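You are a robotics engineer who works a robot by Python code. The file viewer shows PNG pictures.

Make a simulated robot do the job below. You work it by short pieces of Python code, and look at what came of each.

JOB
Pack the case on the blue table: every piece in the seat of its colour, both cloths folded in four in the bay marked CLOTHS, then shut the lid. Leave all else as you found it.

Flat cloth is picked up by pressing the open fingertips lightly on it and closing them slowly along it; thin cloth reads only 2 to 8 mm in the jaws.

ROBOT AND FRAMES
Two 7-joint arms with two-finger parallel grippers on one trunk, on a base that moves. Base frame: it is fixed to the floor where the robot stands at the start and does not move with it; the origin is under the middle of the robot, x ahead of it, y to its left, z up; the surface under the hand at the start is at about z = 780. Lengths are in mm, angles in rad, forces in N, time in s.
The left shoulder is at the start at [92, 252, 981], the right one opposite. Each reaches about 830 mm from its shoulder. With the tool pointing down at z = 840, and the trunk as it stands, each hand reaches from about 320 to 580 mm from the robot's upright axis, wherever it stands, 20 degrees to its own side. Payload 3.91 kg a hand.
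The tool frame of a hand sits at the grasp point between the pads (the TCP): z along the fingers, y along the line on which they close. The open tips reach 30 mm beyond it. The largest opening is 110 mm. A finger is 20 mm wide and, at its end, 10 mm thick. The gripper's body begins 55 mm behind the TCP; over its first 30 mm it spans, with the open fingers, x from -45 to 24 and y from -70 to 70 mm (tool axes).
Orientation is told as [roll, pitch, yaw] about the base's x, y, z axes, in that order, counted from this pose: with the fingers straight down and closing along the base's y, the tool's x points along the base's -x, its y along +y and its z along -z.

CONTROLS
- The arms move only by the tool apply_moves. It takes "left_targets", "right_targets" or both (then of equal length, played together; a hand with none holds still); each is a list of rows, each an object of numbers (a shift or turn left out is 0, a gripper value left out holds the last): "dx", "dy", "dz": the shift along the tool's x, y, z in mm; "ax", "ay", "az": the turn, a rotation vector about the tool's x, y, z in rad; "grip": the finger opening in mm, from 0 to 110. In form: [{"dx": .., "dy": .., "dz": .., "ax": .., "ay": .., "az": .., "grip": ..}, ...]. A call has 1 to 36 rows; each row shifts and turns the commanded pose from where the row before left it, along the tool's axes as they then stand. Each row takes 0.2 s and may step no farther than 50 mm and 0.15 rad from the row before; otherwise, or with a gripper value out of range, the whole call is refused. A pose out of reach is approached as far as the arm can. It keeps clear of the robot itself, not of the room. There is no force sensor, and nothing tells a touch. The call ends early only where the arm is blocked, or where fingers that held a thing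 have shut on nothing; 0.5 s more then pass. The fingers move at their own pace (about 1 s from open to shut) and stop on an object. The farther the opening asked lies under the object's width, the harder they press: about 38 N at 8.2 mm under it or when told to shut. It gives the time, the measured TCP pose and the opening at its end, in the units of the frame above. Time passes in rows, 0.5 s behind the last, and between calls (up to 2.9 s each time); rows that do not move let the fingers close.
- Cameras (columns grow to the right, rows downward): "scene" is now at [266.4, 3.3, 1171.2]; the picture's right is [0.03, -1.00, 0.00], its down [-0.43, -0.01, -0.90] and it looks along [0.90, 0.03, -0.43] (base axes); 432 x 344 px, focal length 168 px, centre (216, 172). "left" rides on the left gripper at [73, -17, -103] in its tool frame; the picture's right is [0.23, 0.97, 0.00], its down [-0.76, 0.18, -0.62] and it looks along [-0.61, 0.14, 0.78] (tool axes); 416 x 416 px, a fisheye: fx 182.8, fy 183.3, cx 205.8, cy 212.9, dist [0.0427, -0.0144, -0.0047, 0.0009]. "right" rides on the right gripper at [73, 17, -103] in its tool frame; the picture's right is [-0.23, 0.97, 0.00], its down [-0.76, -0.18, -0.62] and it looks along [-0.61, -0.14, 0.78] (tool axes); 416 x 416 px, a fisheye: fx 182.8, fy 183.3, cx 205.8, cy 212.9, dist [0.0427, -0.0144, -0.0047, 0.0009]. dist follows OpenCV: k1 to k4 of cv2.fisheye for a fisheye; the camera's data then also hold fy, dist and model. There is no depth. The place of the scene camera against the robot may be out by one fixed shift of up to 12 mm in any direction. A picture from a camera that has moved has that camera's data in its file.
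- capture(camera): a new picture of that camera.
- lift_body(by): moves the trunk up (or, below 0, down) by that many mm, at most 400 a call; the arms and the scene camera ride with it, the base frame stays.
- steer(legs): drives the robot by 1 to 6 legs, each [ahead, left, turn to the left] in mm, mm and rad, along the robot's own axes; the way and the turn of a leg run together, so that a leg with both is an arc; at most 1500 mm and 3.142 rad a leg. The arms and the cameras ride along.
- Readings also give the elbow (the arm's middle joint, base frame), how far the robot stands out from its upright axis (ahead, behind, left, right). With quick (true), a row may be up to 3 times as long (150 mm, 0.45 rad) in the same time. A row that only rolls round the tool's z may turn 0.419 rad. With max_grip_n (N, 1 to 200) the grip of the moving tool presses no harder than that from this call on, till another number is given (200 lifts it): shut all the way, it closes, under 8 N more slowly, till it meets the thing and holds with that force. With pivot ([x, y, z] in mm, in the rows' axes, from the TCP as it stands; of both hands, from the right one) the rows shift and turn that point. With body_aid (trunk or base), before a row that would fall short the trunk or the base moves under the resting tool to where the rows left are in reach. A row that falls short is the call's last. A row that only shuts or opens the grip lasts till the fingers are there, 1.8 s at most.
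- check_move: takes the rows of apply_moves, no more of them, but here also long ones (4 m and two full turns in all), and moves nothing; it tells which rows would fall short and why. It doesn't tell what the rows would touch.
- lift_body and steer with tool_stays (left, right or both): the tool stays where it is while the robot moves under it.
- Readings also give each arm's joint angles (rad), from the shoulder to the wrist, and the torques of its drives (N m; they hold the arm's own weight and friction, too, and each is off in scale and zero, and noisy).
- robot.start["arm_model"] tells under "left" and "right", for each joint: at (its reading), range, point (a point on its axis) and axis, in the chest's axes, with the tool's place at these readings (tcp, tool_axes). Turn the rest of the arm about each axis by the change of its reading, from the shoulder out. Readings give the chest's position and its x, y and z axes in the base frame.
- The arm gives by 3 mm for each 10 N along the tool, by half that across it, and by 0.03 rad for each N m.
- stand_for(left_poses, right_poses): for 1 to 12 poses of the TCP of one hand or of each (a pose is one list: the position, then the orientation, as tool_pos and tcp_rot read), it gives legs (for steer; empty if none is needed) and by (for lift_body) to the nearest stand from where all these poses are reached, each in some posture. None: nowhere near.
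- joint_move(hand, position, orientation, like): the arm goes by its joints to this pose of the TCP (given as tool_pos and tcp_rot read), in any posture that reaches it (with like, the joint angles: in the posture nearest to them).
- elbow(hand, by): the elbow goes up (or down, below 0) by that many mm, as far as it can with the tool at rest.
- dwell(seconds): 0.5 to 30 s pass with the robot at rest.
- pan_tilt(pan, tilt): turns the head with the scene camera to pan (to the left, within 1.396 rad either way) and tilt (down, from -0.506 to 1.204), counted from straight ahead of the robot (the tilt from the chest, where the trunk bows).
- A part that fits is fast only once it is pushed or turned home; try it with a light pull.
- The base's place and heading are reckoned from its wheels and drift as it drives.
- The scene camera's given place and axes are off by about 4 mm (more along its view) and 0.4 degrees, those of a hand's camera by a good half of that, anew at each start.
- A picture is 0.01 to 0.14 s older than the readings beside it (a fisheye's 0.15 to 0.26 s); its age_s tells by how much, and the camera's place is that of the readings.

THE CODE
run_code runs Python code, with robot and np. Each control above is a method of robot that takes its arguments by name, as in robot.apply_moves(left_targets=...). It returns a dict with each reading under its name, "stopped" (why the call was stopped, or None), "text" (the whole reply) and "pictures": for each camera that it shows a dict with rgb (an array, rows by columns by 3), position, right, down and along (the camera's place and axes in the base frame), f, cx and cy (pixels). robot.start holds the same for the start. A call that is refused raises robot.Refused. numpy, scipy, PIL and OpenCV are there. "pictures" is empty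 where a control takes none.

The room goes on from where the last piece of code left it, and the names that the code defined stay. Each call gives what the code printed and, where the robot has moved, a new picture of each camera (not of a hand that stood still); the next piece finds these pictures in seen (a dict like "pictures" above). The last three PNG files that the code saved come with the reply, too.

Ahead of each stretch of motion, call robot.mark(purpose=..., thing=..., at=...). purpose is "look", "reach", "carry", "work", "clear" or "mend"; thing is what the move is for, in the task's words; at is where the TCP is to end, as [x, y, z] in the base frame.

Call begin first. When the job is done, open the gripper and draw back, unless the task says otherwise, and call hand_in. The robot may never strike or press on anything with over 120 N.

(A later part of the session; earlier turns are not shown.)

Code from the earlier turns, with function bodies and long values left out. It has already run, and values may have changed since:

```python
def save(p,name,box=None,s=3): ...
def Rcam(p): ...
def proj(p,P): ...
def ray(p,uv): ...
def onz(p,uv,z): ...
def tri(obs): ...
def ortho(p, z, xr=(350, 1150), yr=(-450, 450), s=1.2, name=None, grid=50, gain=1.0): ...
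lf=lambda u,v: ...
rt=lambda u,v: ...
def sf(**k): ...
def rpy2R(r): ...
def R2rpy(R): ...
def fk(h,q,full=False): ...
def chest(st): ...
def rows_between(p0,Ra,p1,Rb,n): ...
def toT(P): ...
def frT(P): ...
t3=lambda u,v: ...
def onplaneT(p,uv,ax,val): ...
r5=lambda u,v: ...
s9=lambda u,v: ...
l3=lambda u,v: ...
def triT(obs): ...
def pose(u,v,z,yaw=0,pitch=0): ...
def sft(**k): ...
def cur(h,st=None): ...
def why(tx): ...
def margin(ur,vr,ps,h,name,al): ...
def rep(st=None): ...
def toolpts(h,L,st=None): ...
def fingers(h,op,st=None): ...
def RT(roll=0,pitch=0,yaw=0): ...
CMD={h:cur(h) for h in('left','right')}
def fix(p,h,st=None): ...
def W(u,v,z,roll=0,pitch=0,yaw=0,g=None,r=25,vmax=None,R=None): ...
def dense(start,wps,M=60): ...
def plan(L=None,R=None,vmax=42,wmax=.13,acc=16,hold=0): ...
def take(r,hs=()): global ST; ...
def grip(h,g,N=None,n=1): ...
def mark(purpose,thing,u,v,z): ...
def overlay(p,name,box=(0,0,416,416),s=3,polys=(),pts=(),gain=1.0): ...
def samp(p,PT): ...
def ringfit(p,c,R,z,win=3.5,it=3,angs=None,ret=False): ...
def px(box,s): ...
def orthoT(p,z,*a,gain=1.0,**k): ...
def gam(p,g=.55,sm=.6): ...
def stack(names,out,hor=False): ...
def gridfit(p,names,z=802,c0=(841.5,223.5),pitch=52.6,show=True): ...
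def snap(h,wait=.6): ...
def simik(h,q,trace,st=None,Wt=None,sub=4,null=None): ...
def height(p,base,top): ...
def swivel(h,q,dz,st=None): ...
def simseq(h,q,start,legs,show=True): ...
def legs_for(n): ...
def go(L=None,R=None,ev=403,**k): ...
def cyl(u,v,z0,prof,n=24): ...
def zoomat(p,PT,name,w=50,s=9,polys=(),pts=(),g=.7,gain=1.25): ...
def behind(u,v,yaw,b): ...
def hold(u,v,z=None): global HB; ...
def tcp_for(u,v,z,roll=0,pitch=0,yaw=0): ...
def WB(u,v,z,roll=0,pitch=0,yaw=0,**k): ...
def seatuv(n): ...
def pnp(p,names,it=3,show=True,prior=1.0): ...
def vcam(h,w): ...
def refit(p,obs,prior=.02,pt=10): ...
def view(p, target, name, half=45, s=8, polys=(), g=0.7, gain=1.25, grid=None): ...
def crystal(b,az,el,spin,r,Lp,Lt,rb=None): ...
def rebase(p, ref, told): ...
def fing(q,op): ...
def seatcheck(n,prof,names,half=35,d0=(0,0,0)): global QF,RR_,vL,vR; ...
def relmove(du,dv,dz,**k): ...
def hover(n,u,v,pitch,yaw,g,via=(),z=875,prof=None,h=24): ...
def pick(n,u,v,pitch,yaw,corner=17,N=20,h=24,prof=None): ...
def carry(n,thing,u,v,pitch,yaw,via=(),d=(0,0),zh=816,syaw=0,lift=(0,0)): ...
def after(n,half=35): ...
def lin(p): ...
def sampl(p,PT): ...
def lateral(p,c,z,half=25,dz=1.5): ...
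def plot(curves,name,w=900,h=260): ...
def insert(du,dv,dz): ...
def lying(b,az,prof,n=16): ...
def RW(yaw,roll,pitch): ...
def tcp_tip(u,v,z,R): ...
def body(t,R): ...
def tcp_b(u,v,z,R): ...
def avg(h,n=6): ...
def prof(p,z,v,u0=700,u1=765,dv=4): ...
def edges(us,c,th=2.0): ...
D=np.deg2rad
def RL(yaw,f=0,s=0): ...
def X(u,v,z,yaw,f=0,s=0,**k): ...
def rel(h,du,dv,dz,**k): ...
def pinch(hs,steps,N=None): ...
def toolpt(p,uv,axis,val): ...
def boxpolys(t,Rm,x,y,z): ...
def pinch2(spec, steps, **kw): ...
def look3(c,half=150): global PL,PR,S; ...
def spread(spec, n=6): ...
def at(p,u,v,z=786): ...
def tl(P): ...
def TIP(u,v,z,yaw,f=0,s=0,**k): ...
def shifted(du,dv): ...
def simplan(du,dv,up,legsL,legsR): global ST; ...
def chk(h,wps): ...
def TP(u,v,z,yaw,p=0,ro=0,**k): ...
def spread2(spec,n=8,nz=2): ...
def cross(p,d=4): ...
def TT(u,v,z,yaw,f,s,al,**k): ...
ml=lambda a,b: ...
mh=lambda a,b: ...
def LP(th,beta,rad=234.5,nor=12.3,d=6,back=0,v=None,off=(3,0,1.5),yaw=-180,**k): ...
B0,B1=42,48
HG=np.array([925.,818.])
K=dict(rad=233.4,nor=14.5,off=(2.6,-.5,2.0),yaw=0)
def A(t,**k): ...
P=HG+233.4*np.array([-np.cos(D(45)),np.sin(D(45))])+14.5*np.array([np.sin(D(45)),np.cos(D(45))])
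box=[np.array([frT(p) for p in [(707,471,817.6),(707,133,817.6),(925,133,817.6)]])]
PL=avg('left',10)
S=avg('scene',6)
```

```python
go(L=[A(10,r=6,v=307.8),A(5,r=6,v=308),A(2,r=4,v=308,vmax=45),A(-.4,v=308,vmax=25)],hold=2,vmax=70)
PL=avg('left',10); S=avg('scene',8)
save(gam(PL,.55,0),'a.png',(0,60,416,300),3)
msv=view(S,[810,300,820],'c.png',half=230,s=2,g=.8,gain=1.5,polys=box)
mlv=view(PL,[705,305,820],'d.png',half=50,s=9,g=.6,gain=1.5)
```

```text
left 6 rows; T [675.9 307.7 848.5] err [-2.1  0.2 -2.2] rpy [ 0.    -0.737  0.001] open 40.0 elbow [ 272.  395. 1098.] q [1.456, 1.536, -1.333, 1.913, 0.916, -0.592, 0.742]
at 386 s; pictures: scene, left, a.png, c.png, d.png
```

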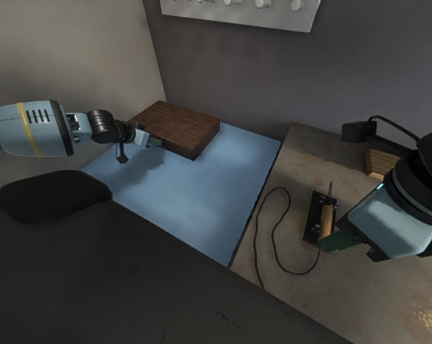

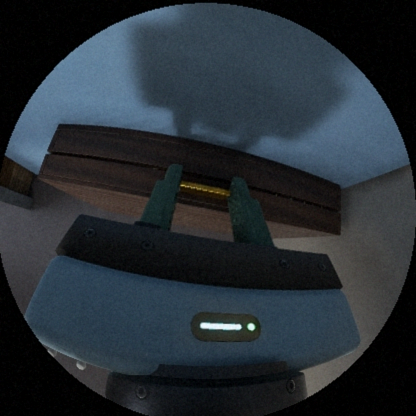

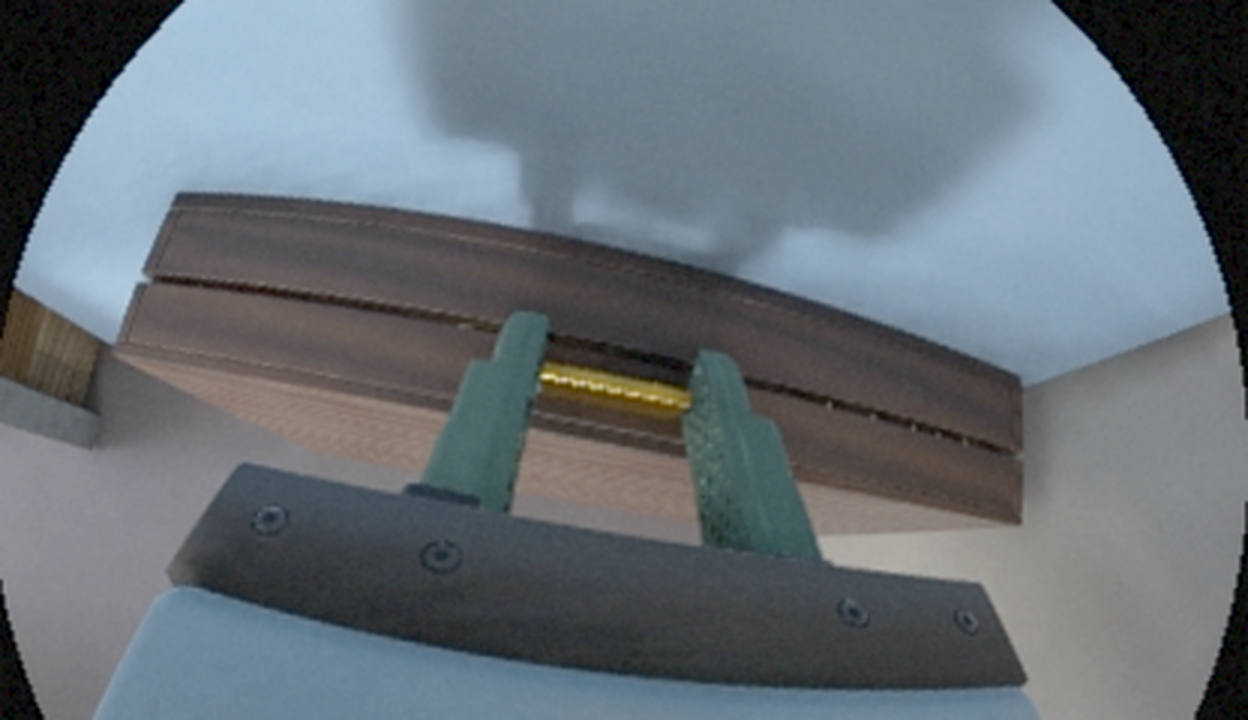

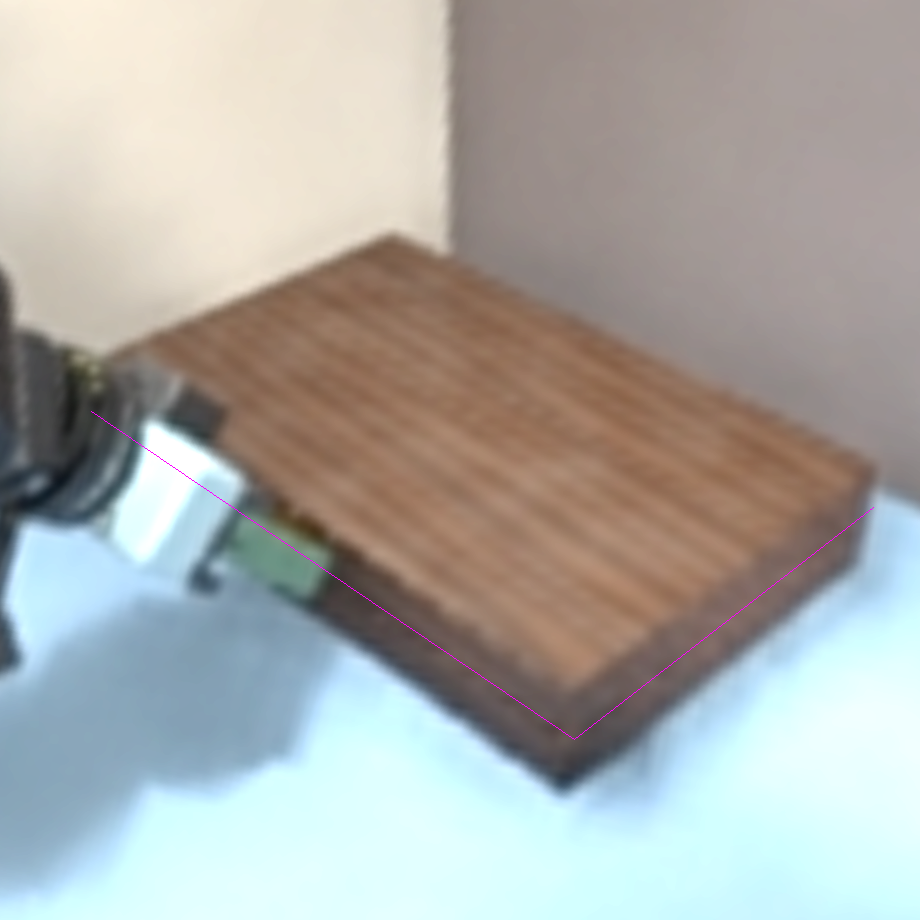

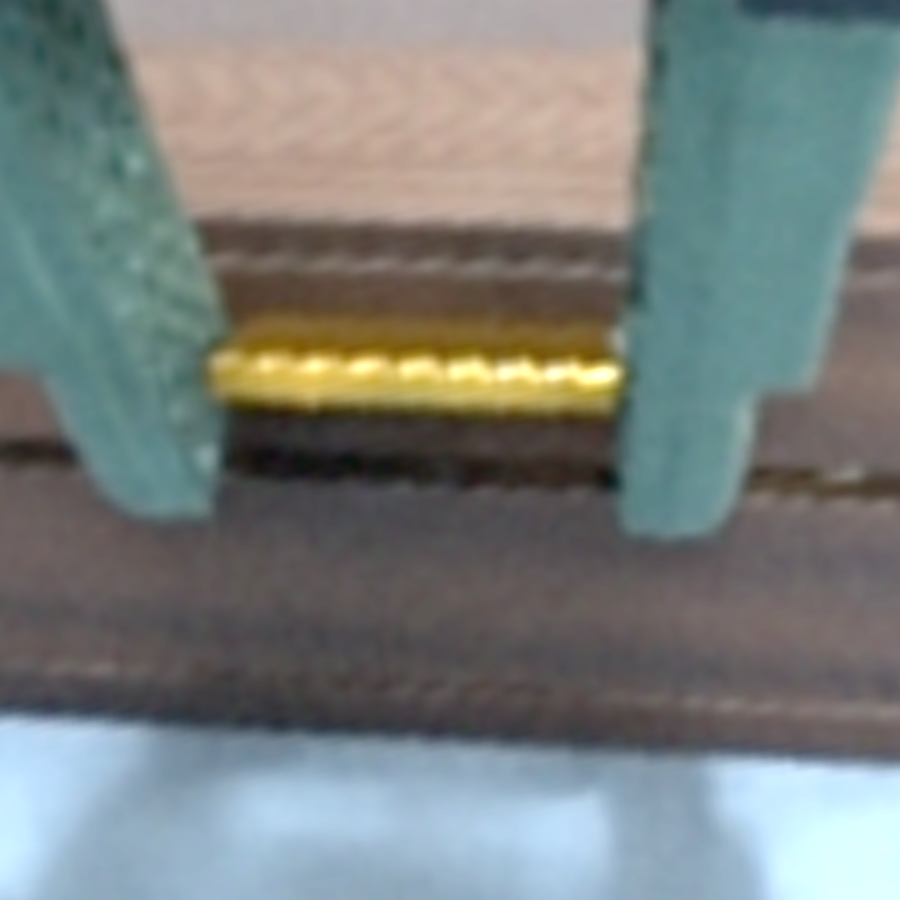

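```python
go(L=[rel('left',0,0,-5.5)],hold=2,vmax=25)
PL=avg('left',10)
save(gam(PL,.55,0),'a.png',(0,60,416,300),3)
mlv=view(PL,[705,305,820],'d.png',half=50,s=9,g=.6,gain=1.5)
```

```text
left 3 rows; T [676.  307.7 845.5] err [-2.   0.2  0.3] rpy [ 0.001 -0.74  -0.001] open 40.0 elbow [ 274.  395. 1097.] q [1.449, 1.531, -1.335, 1.908, 0.899, -0.583, 0.752]
at 387 s; pictures: scene, a.png, d.png
```

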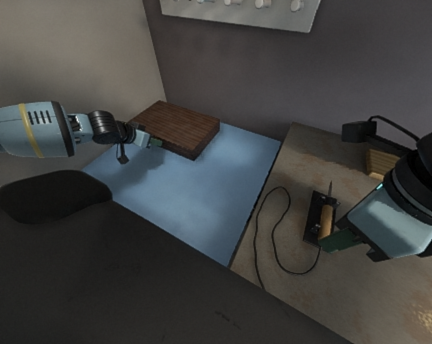

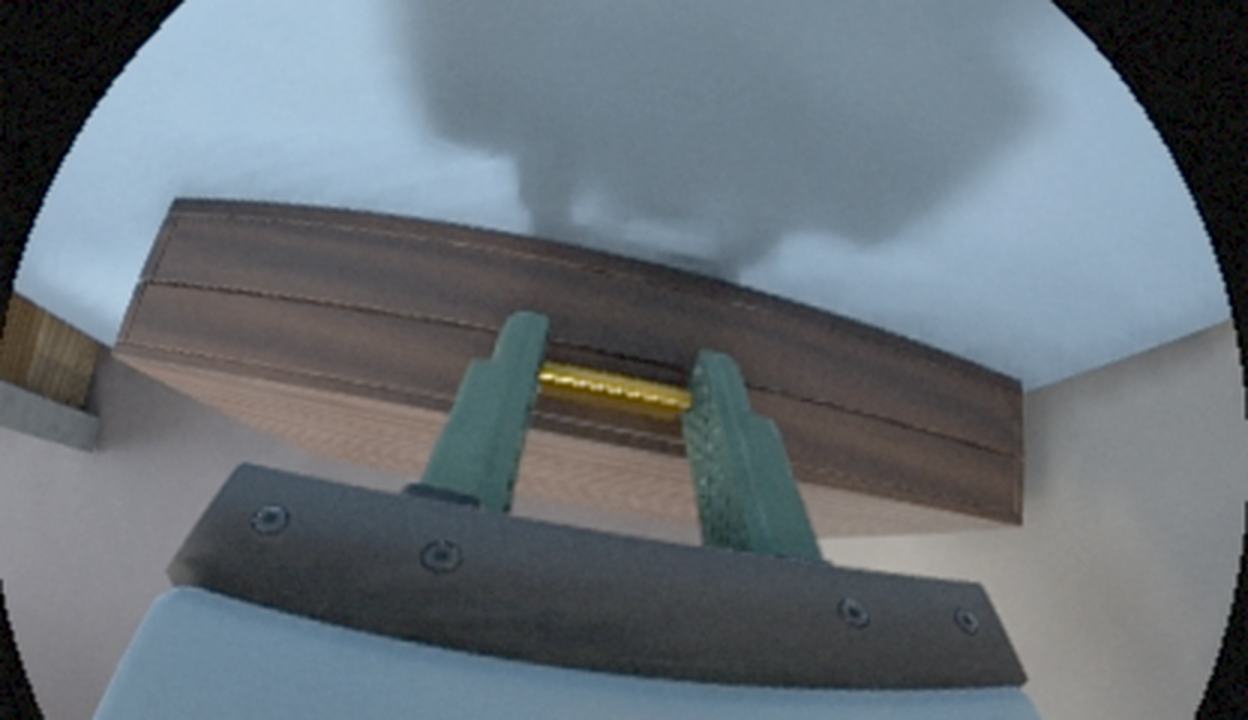

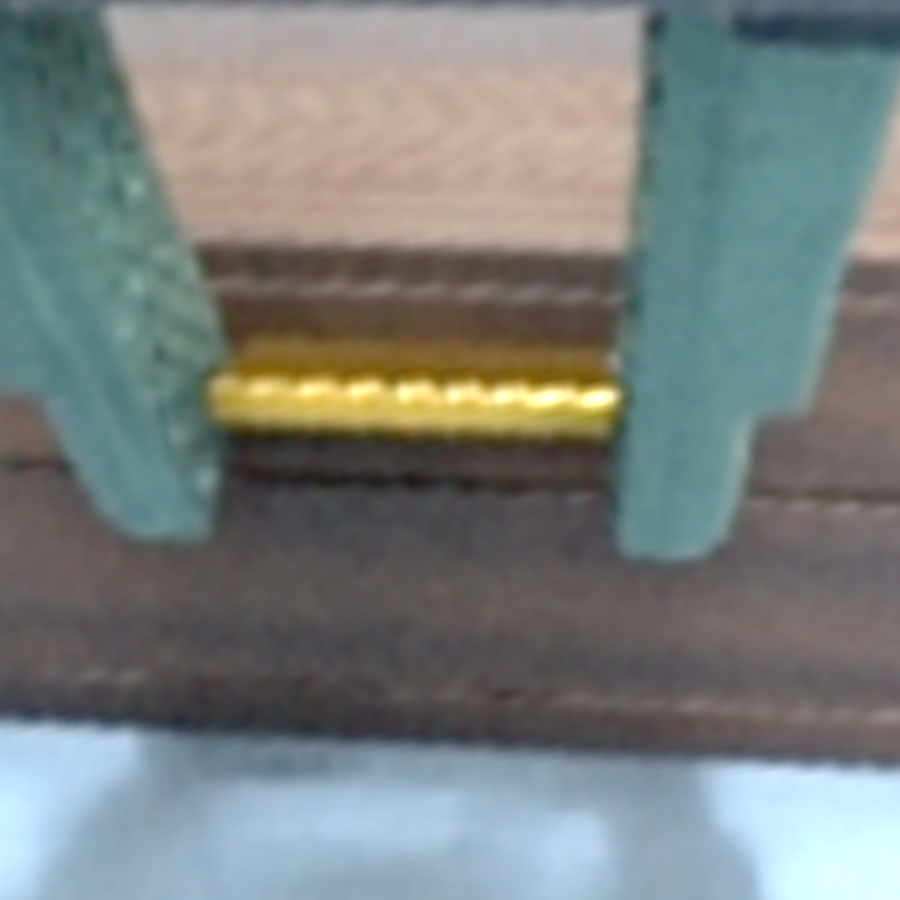

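```python
zd=toT(frT([0,0,0])+CMD['left'][1][:,2])-toT(frT([0,0,0]))
wp=[rel('left',*(-35*zd),r=12,g=70),TIP(615,255,935,0,.6,0,g=70)]
go(L=wp,dry=True)
mark('clear','lid',*toT(wp[-1]['p']))
r=robot.apply_moves(left_targets=[dict(dz=-.3,grip=54.),dict(dz=-.7,grip=64.)],max_grip_n=200); take(r); print(r['left_opening'])
CMD['left']=(CMD['left'][0]-CMD['left'][1][:,2],CMD['left'][1])
go(L=wp,hold=2,vmax=160)
PL=avg('left',10); S=avg('scene',8)
save(gam(PL,.55,0),'a.png',(0,0,416,416),2)
msv=view(S,[810,300,820],'c.png',half=230,s=2,g=.8,gain=1.5,polys=box)
mlv=view(PL,[705,305,820],'d.png',half=190,s=3,g=.6,gain=1.5)
```

```text
left elbow maxv 398.0 minz 1102.0 end [ 217.  397. 1139.] margin 0.23 j 4 [ 1.59  1.73 -1.14  2.28  1.23 -1.01  0.7 ]
6 rows; every row is in reach
64.0
left 9 rows; T [596.1 254.6 957.4] err [-2.  -0.4 -2.4] rpy [-0.002 -0.602  0.006] open 70.1 elbow [ 216.  397. 1138.] q [1.648, 1.731, -1.206, 2.292, 1.208, -1.005, 0.712]
at 391 s; pictures: scene, left, a.png, c.png, d.png
```

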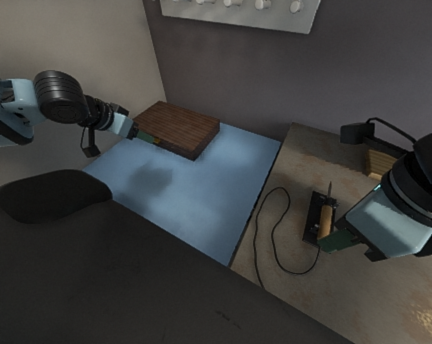

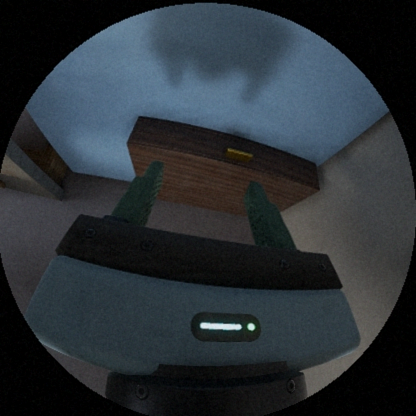

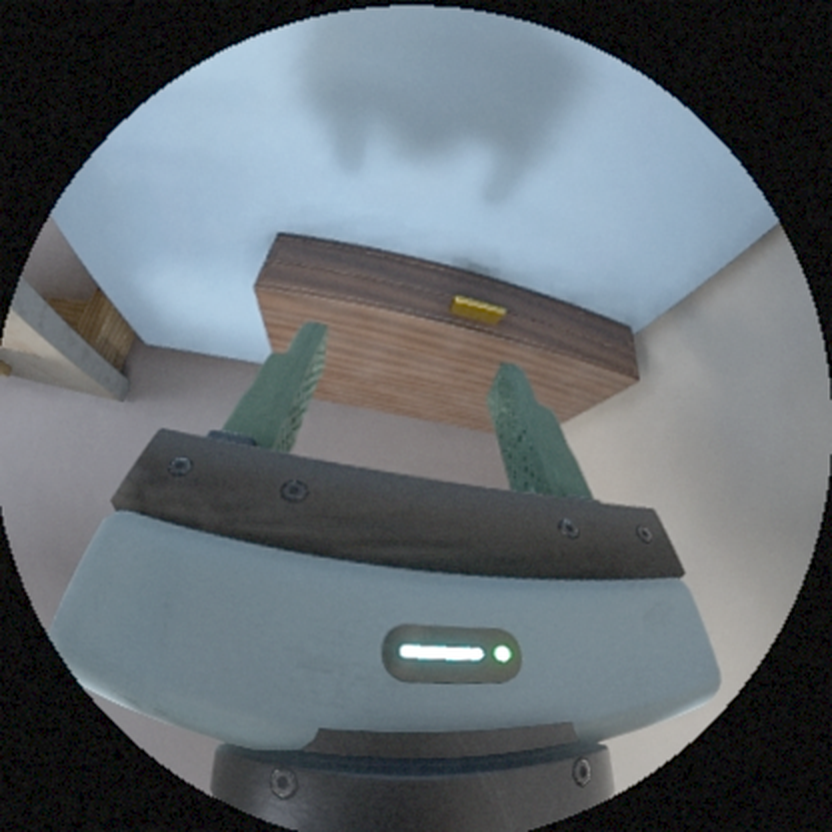

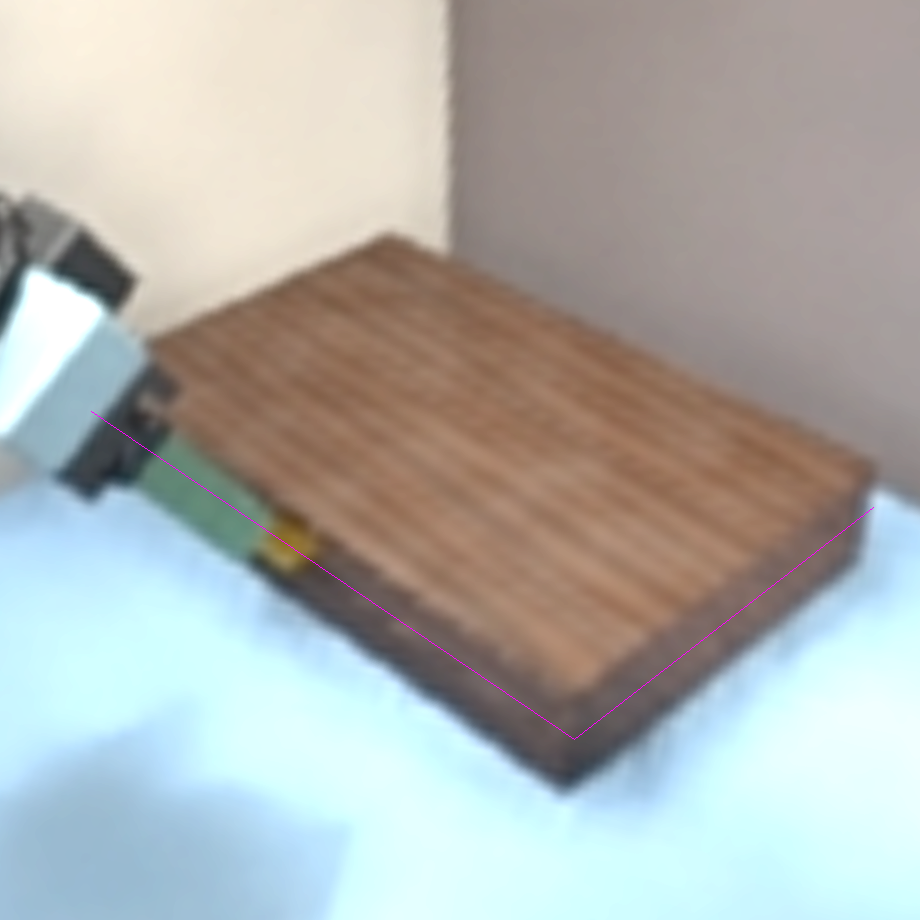

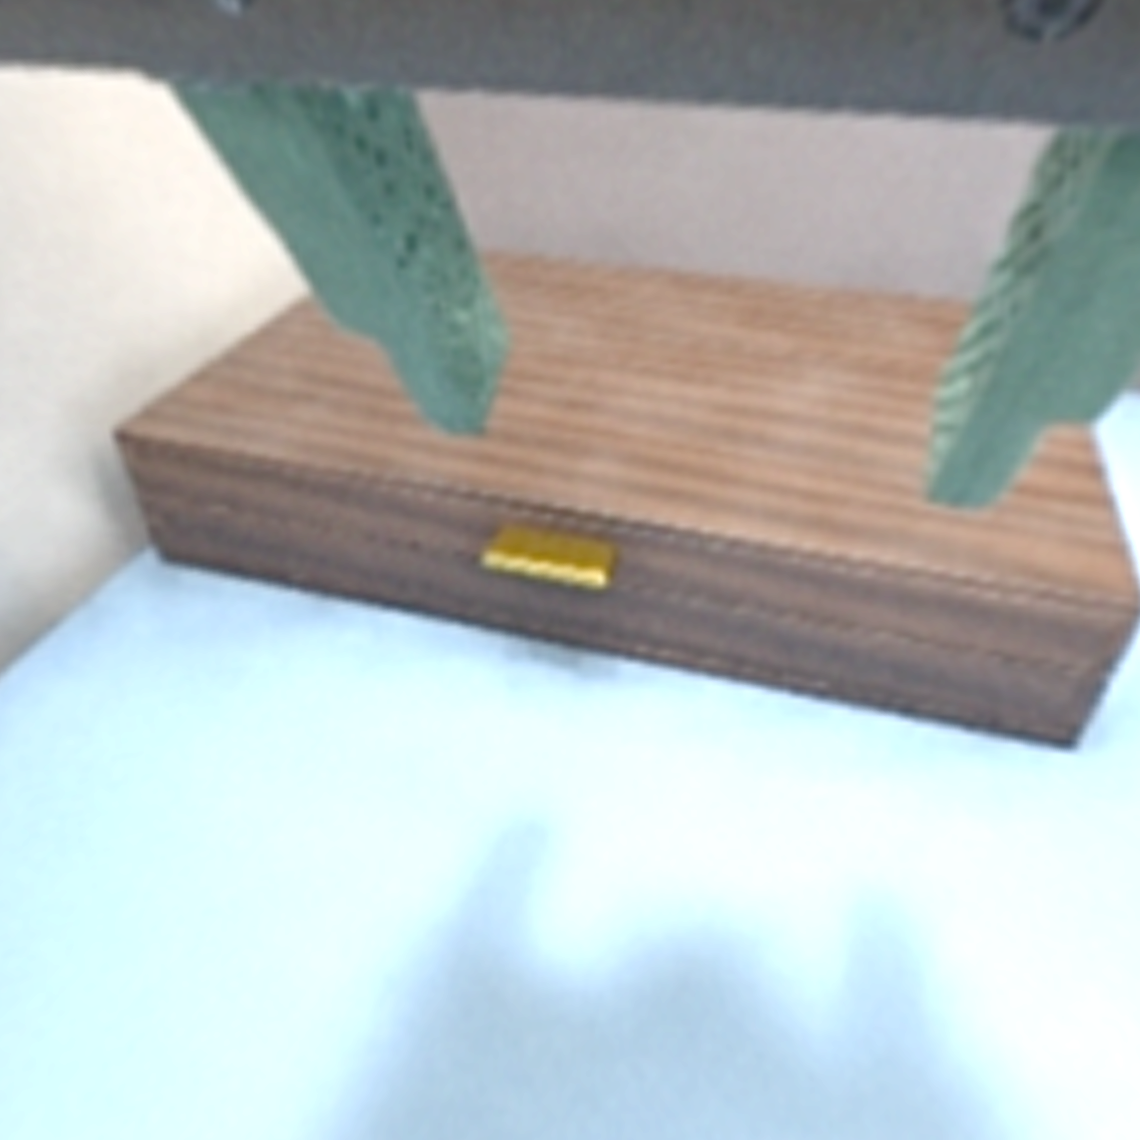

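Request:
hand_in()

```text
Handed in.
```

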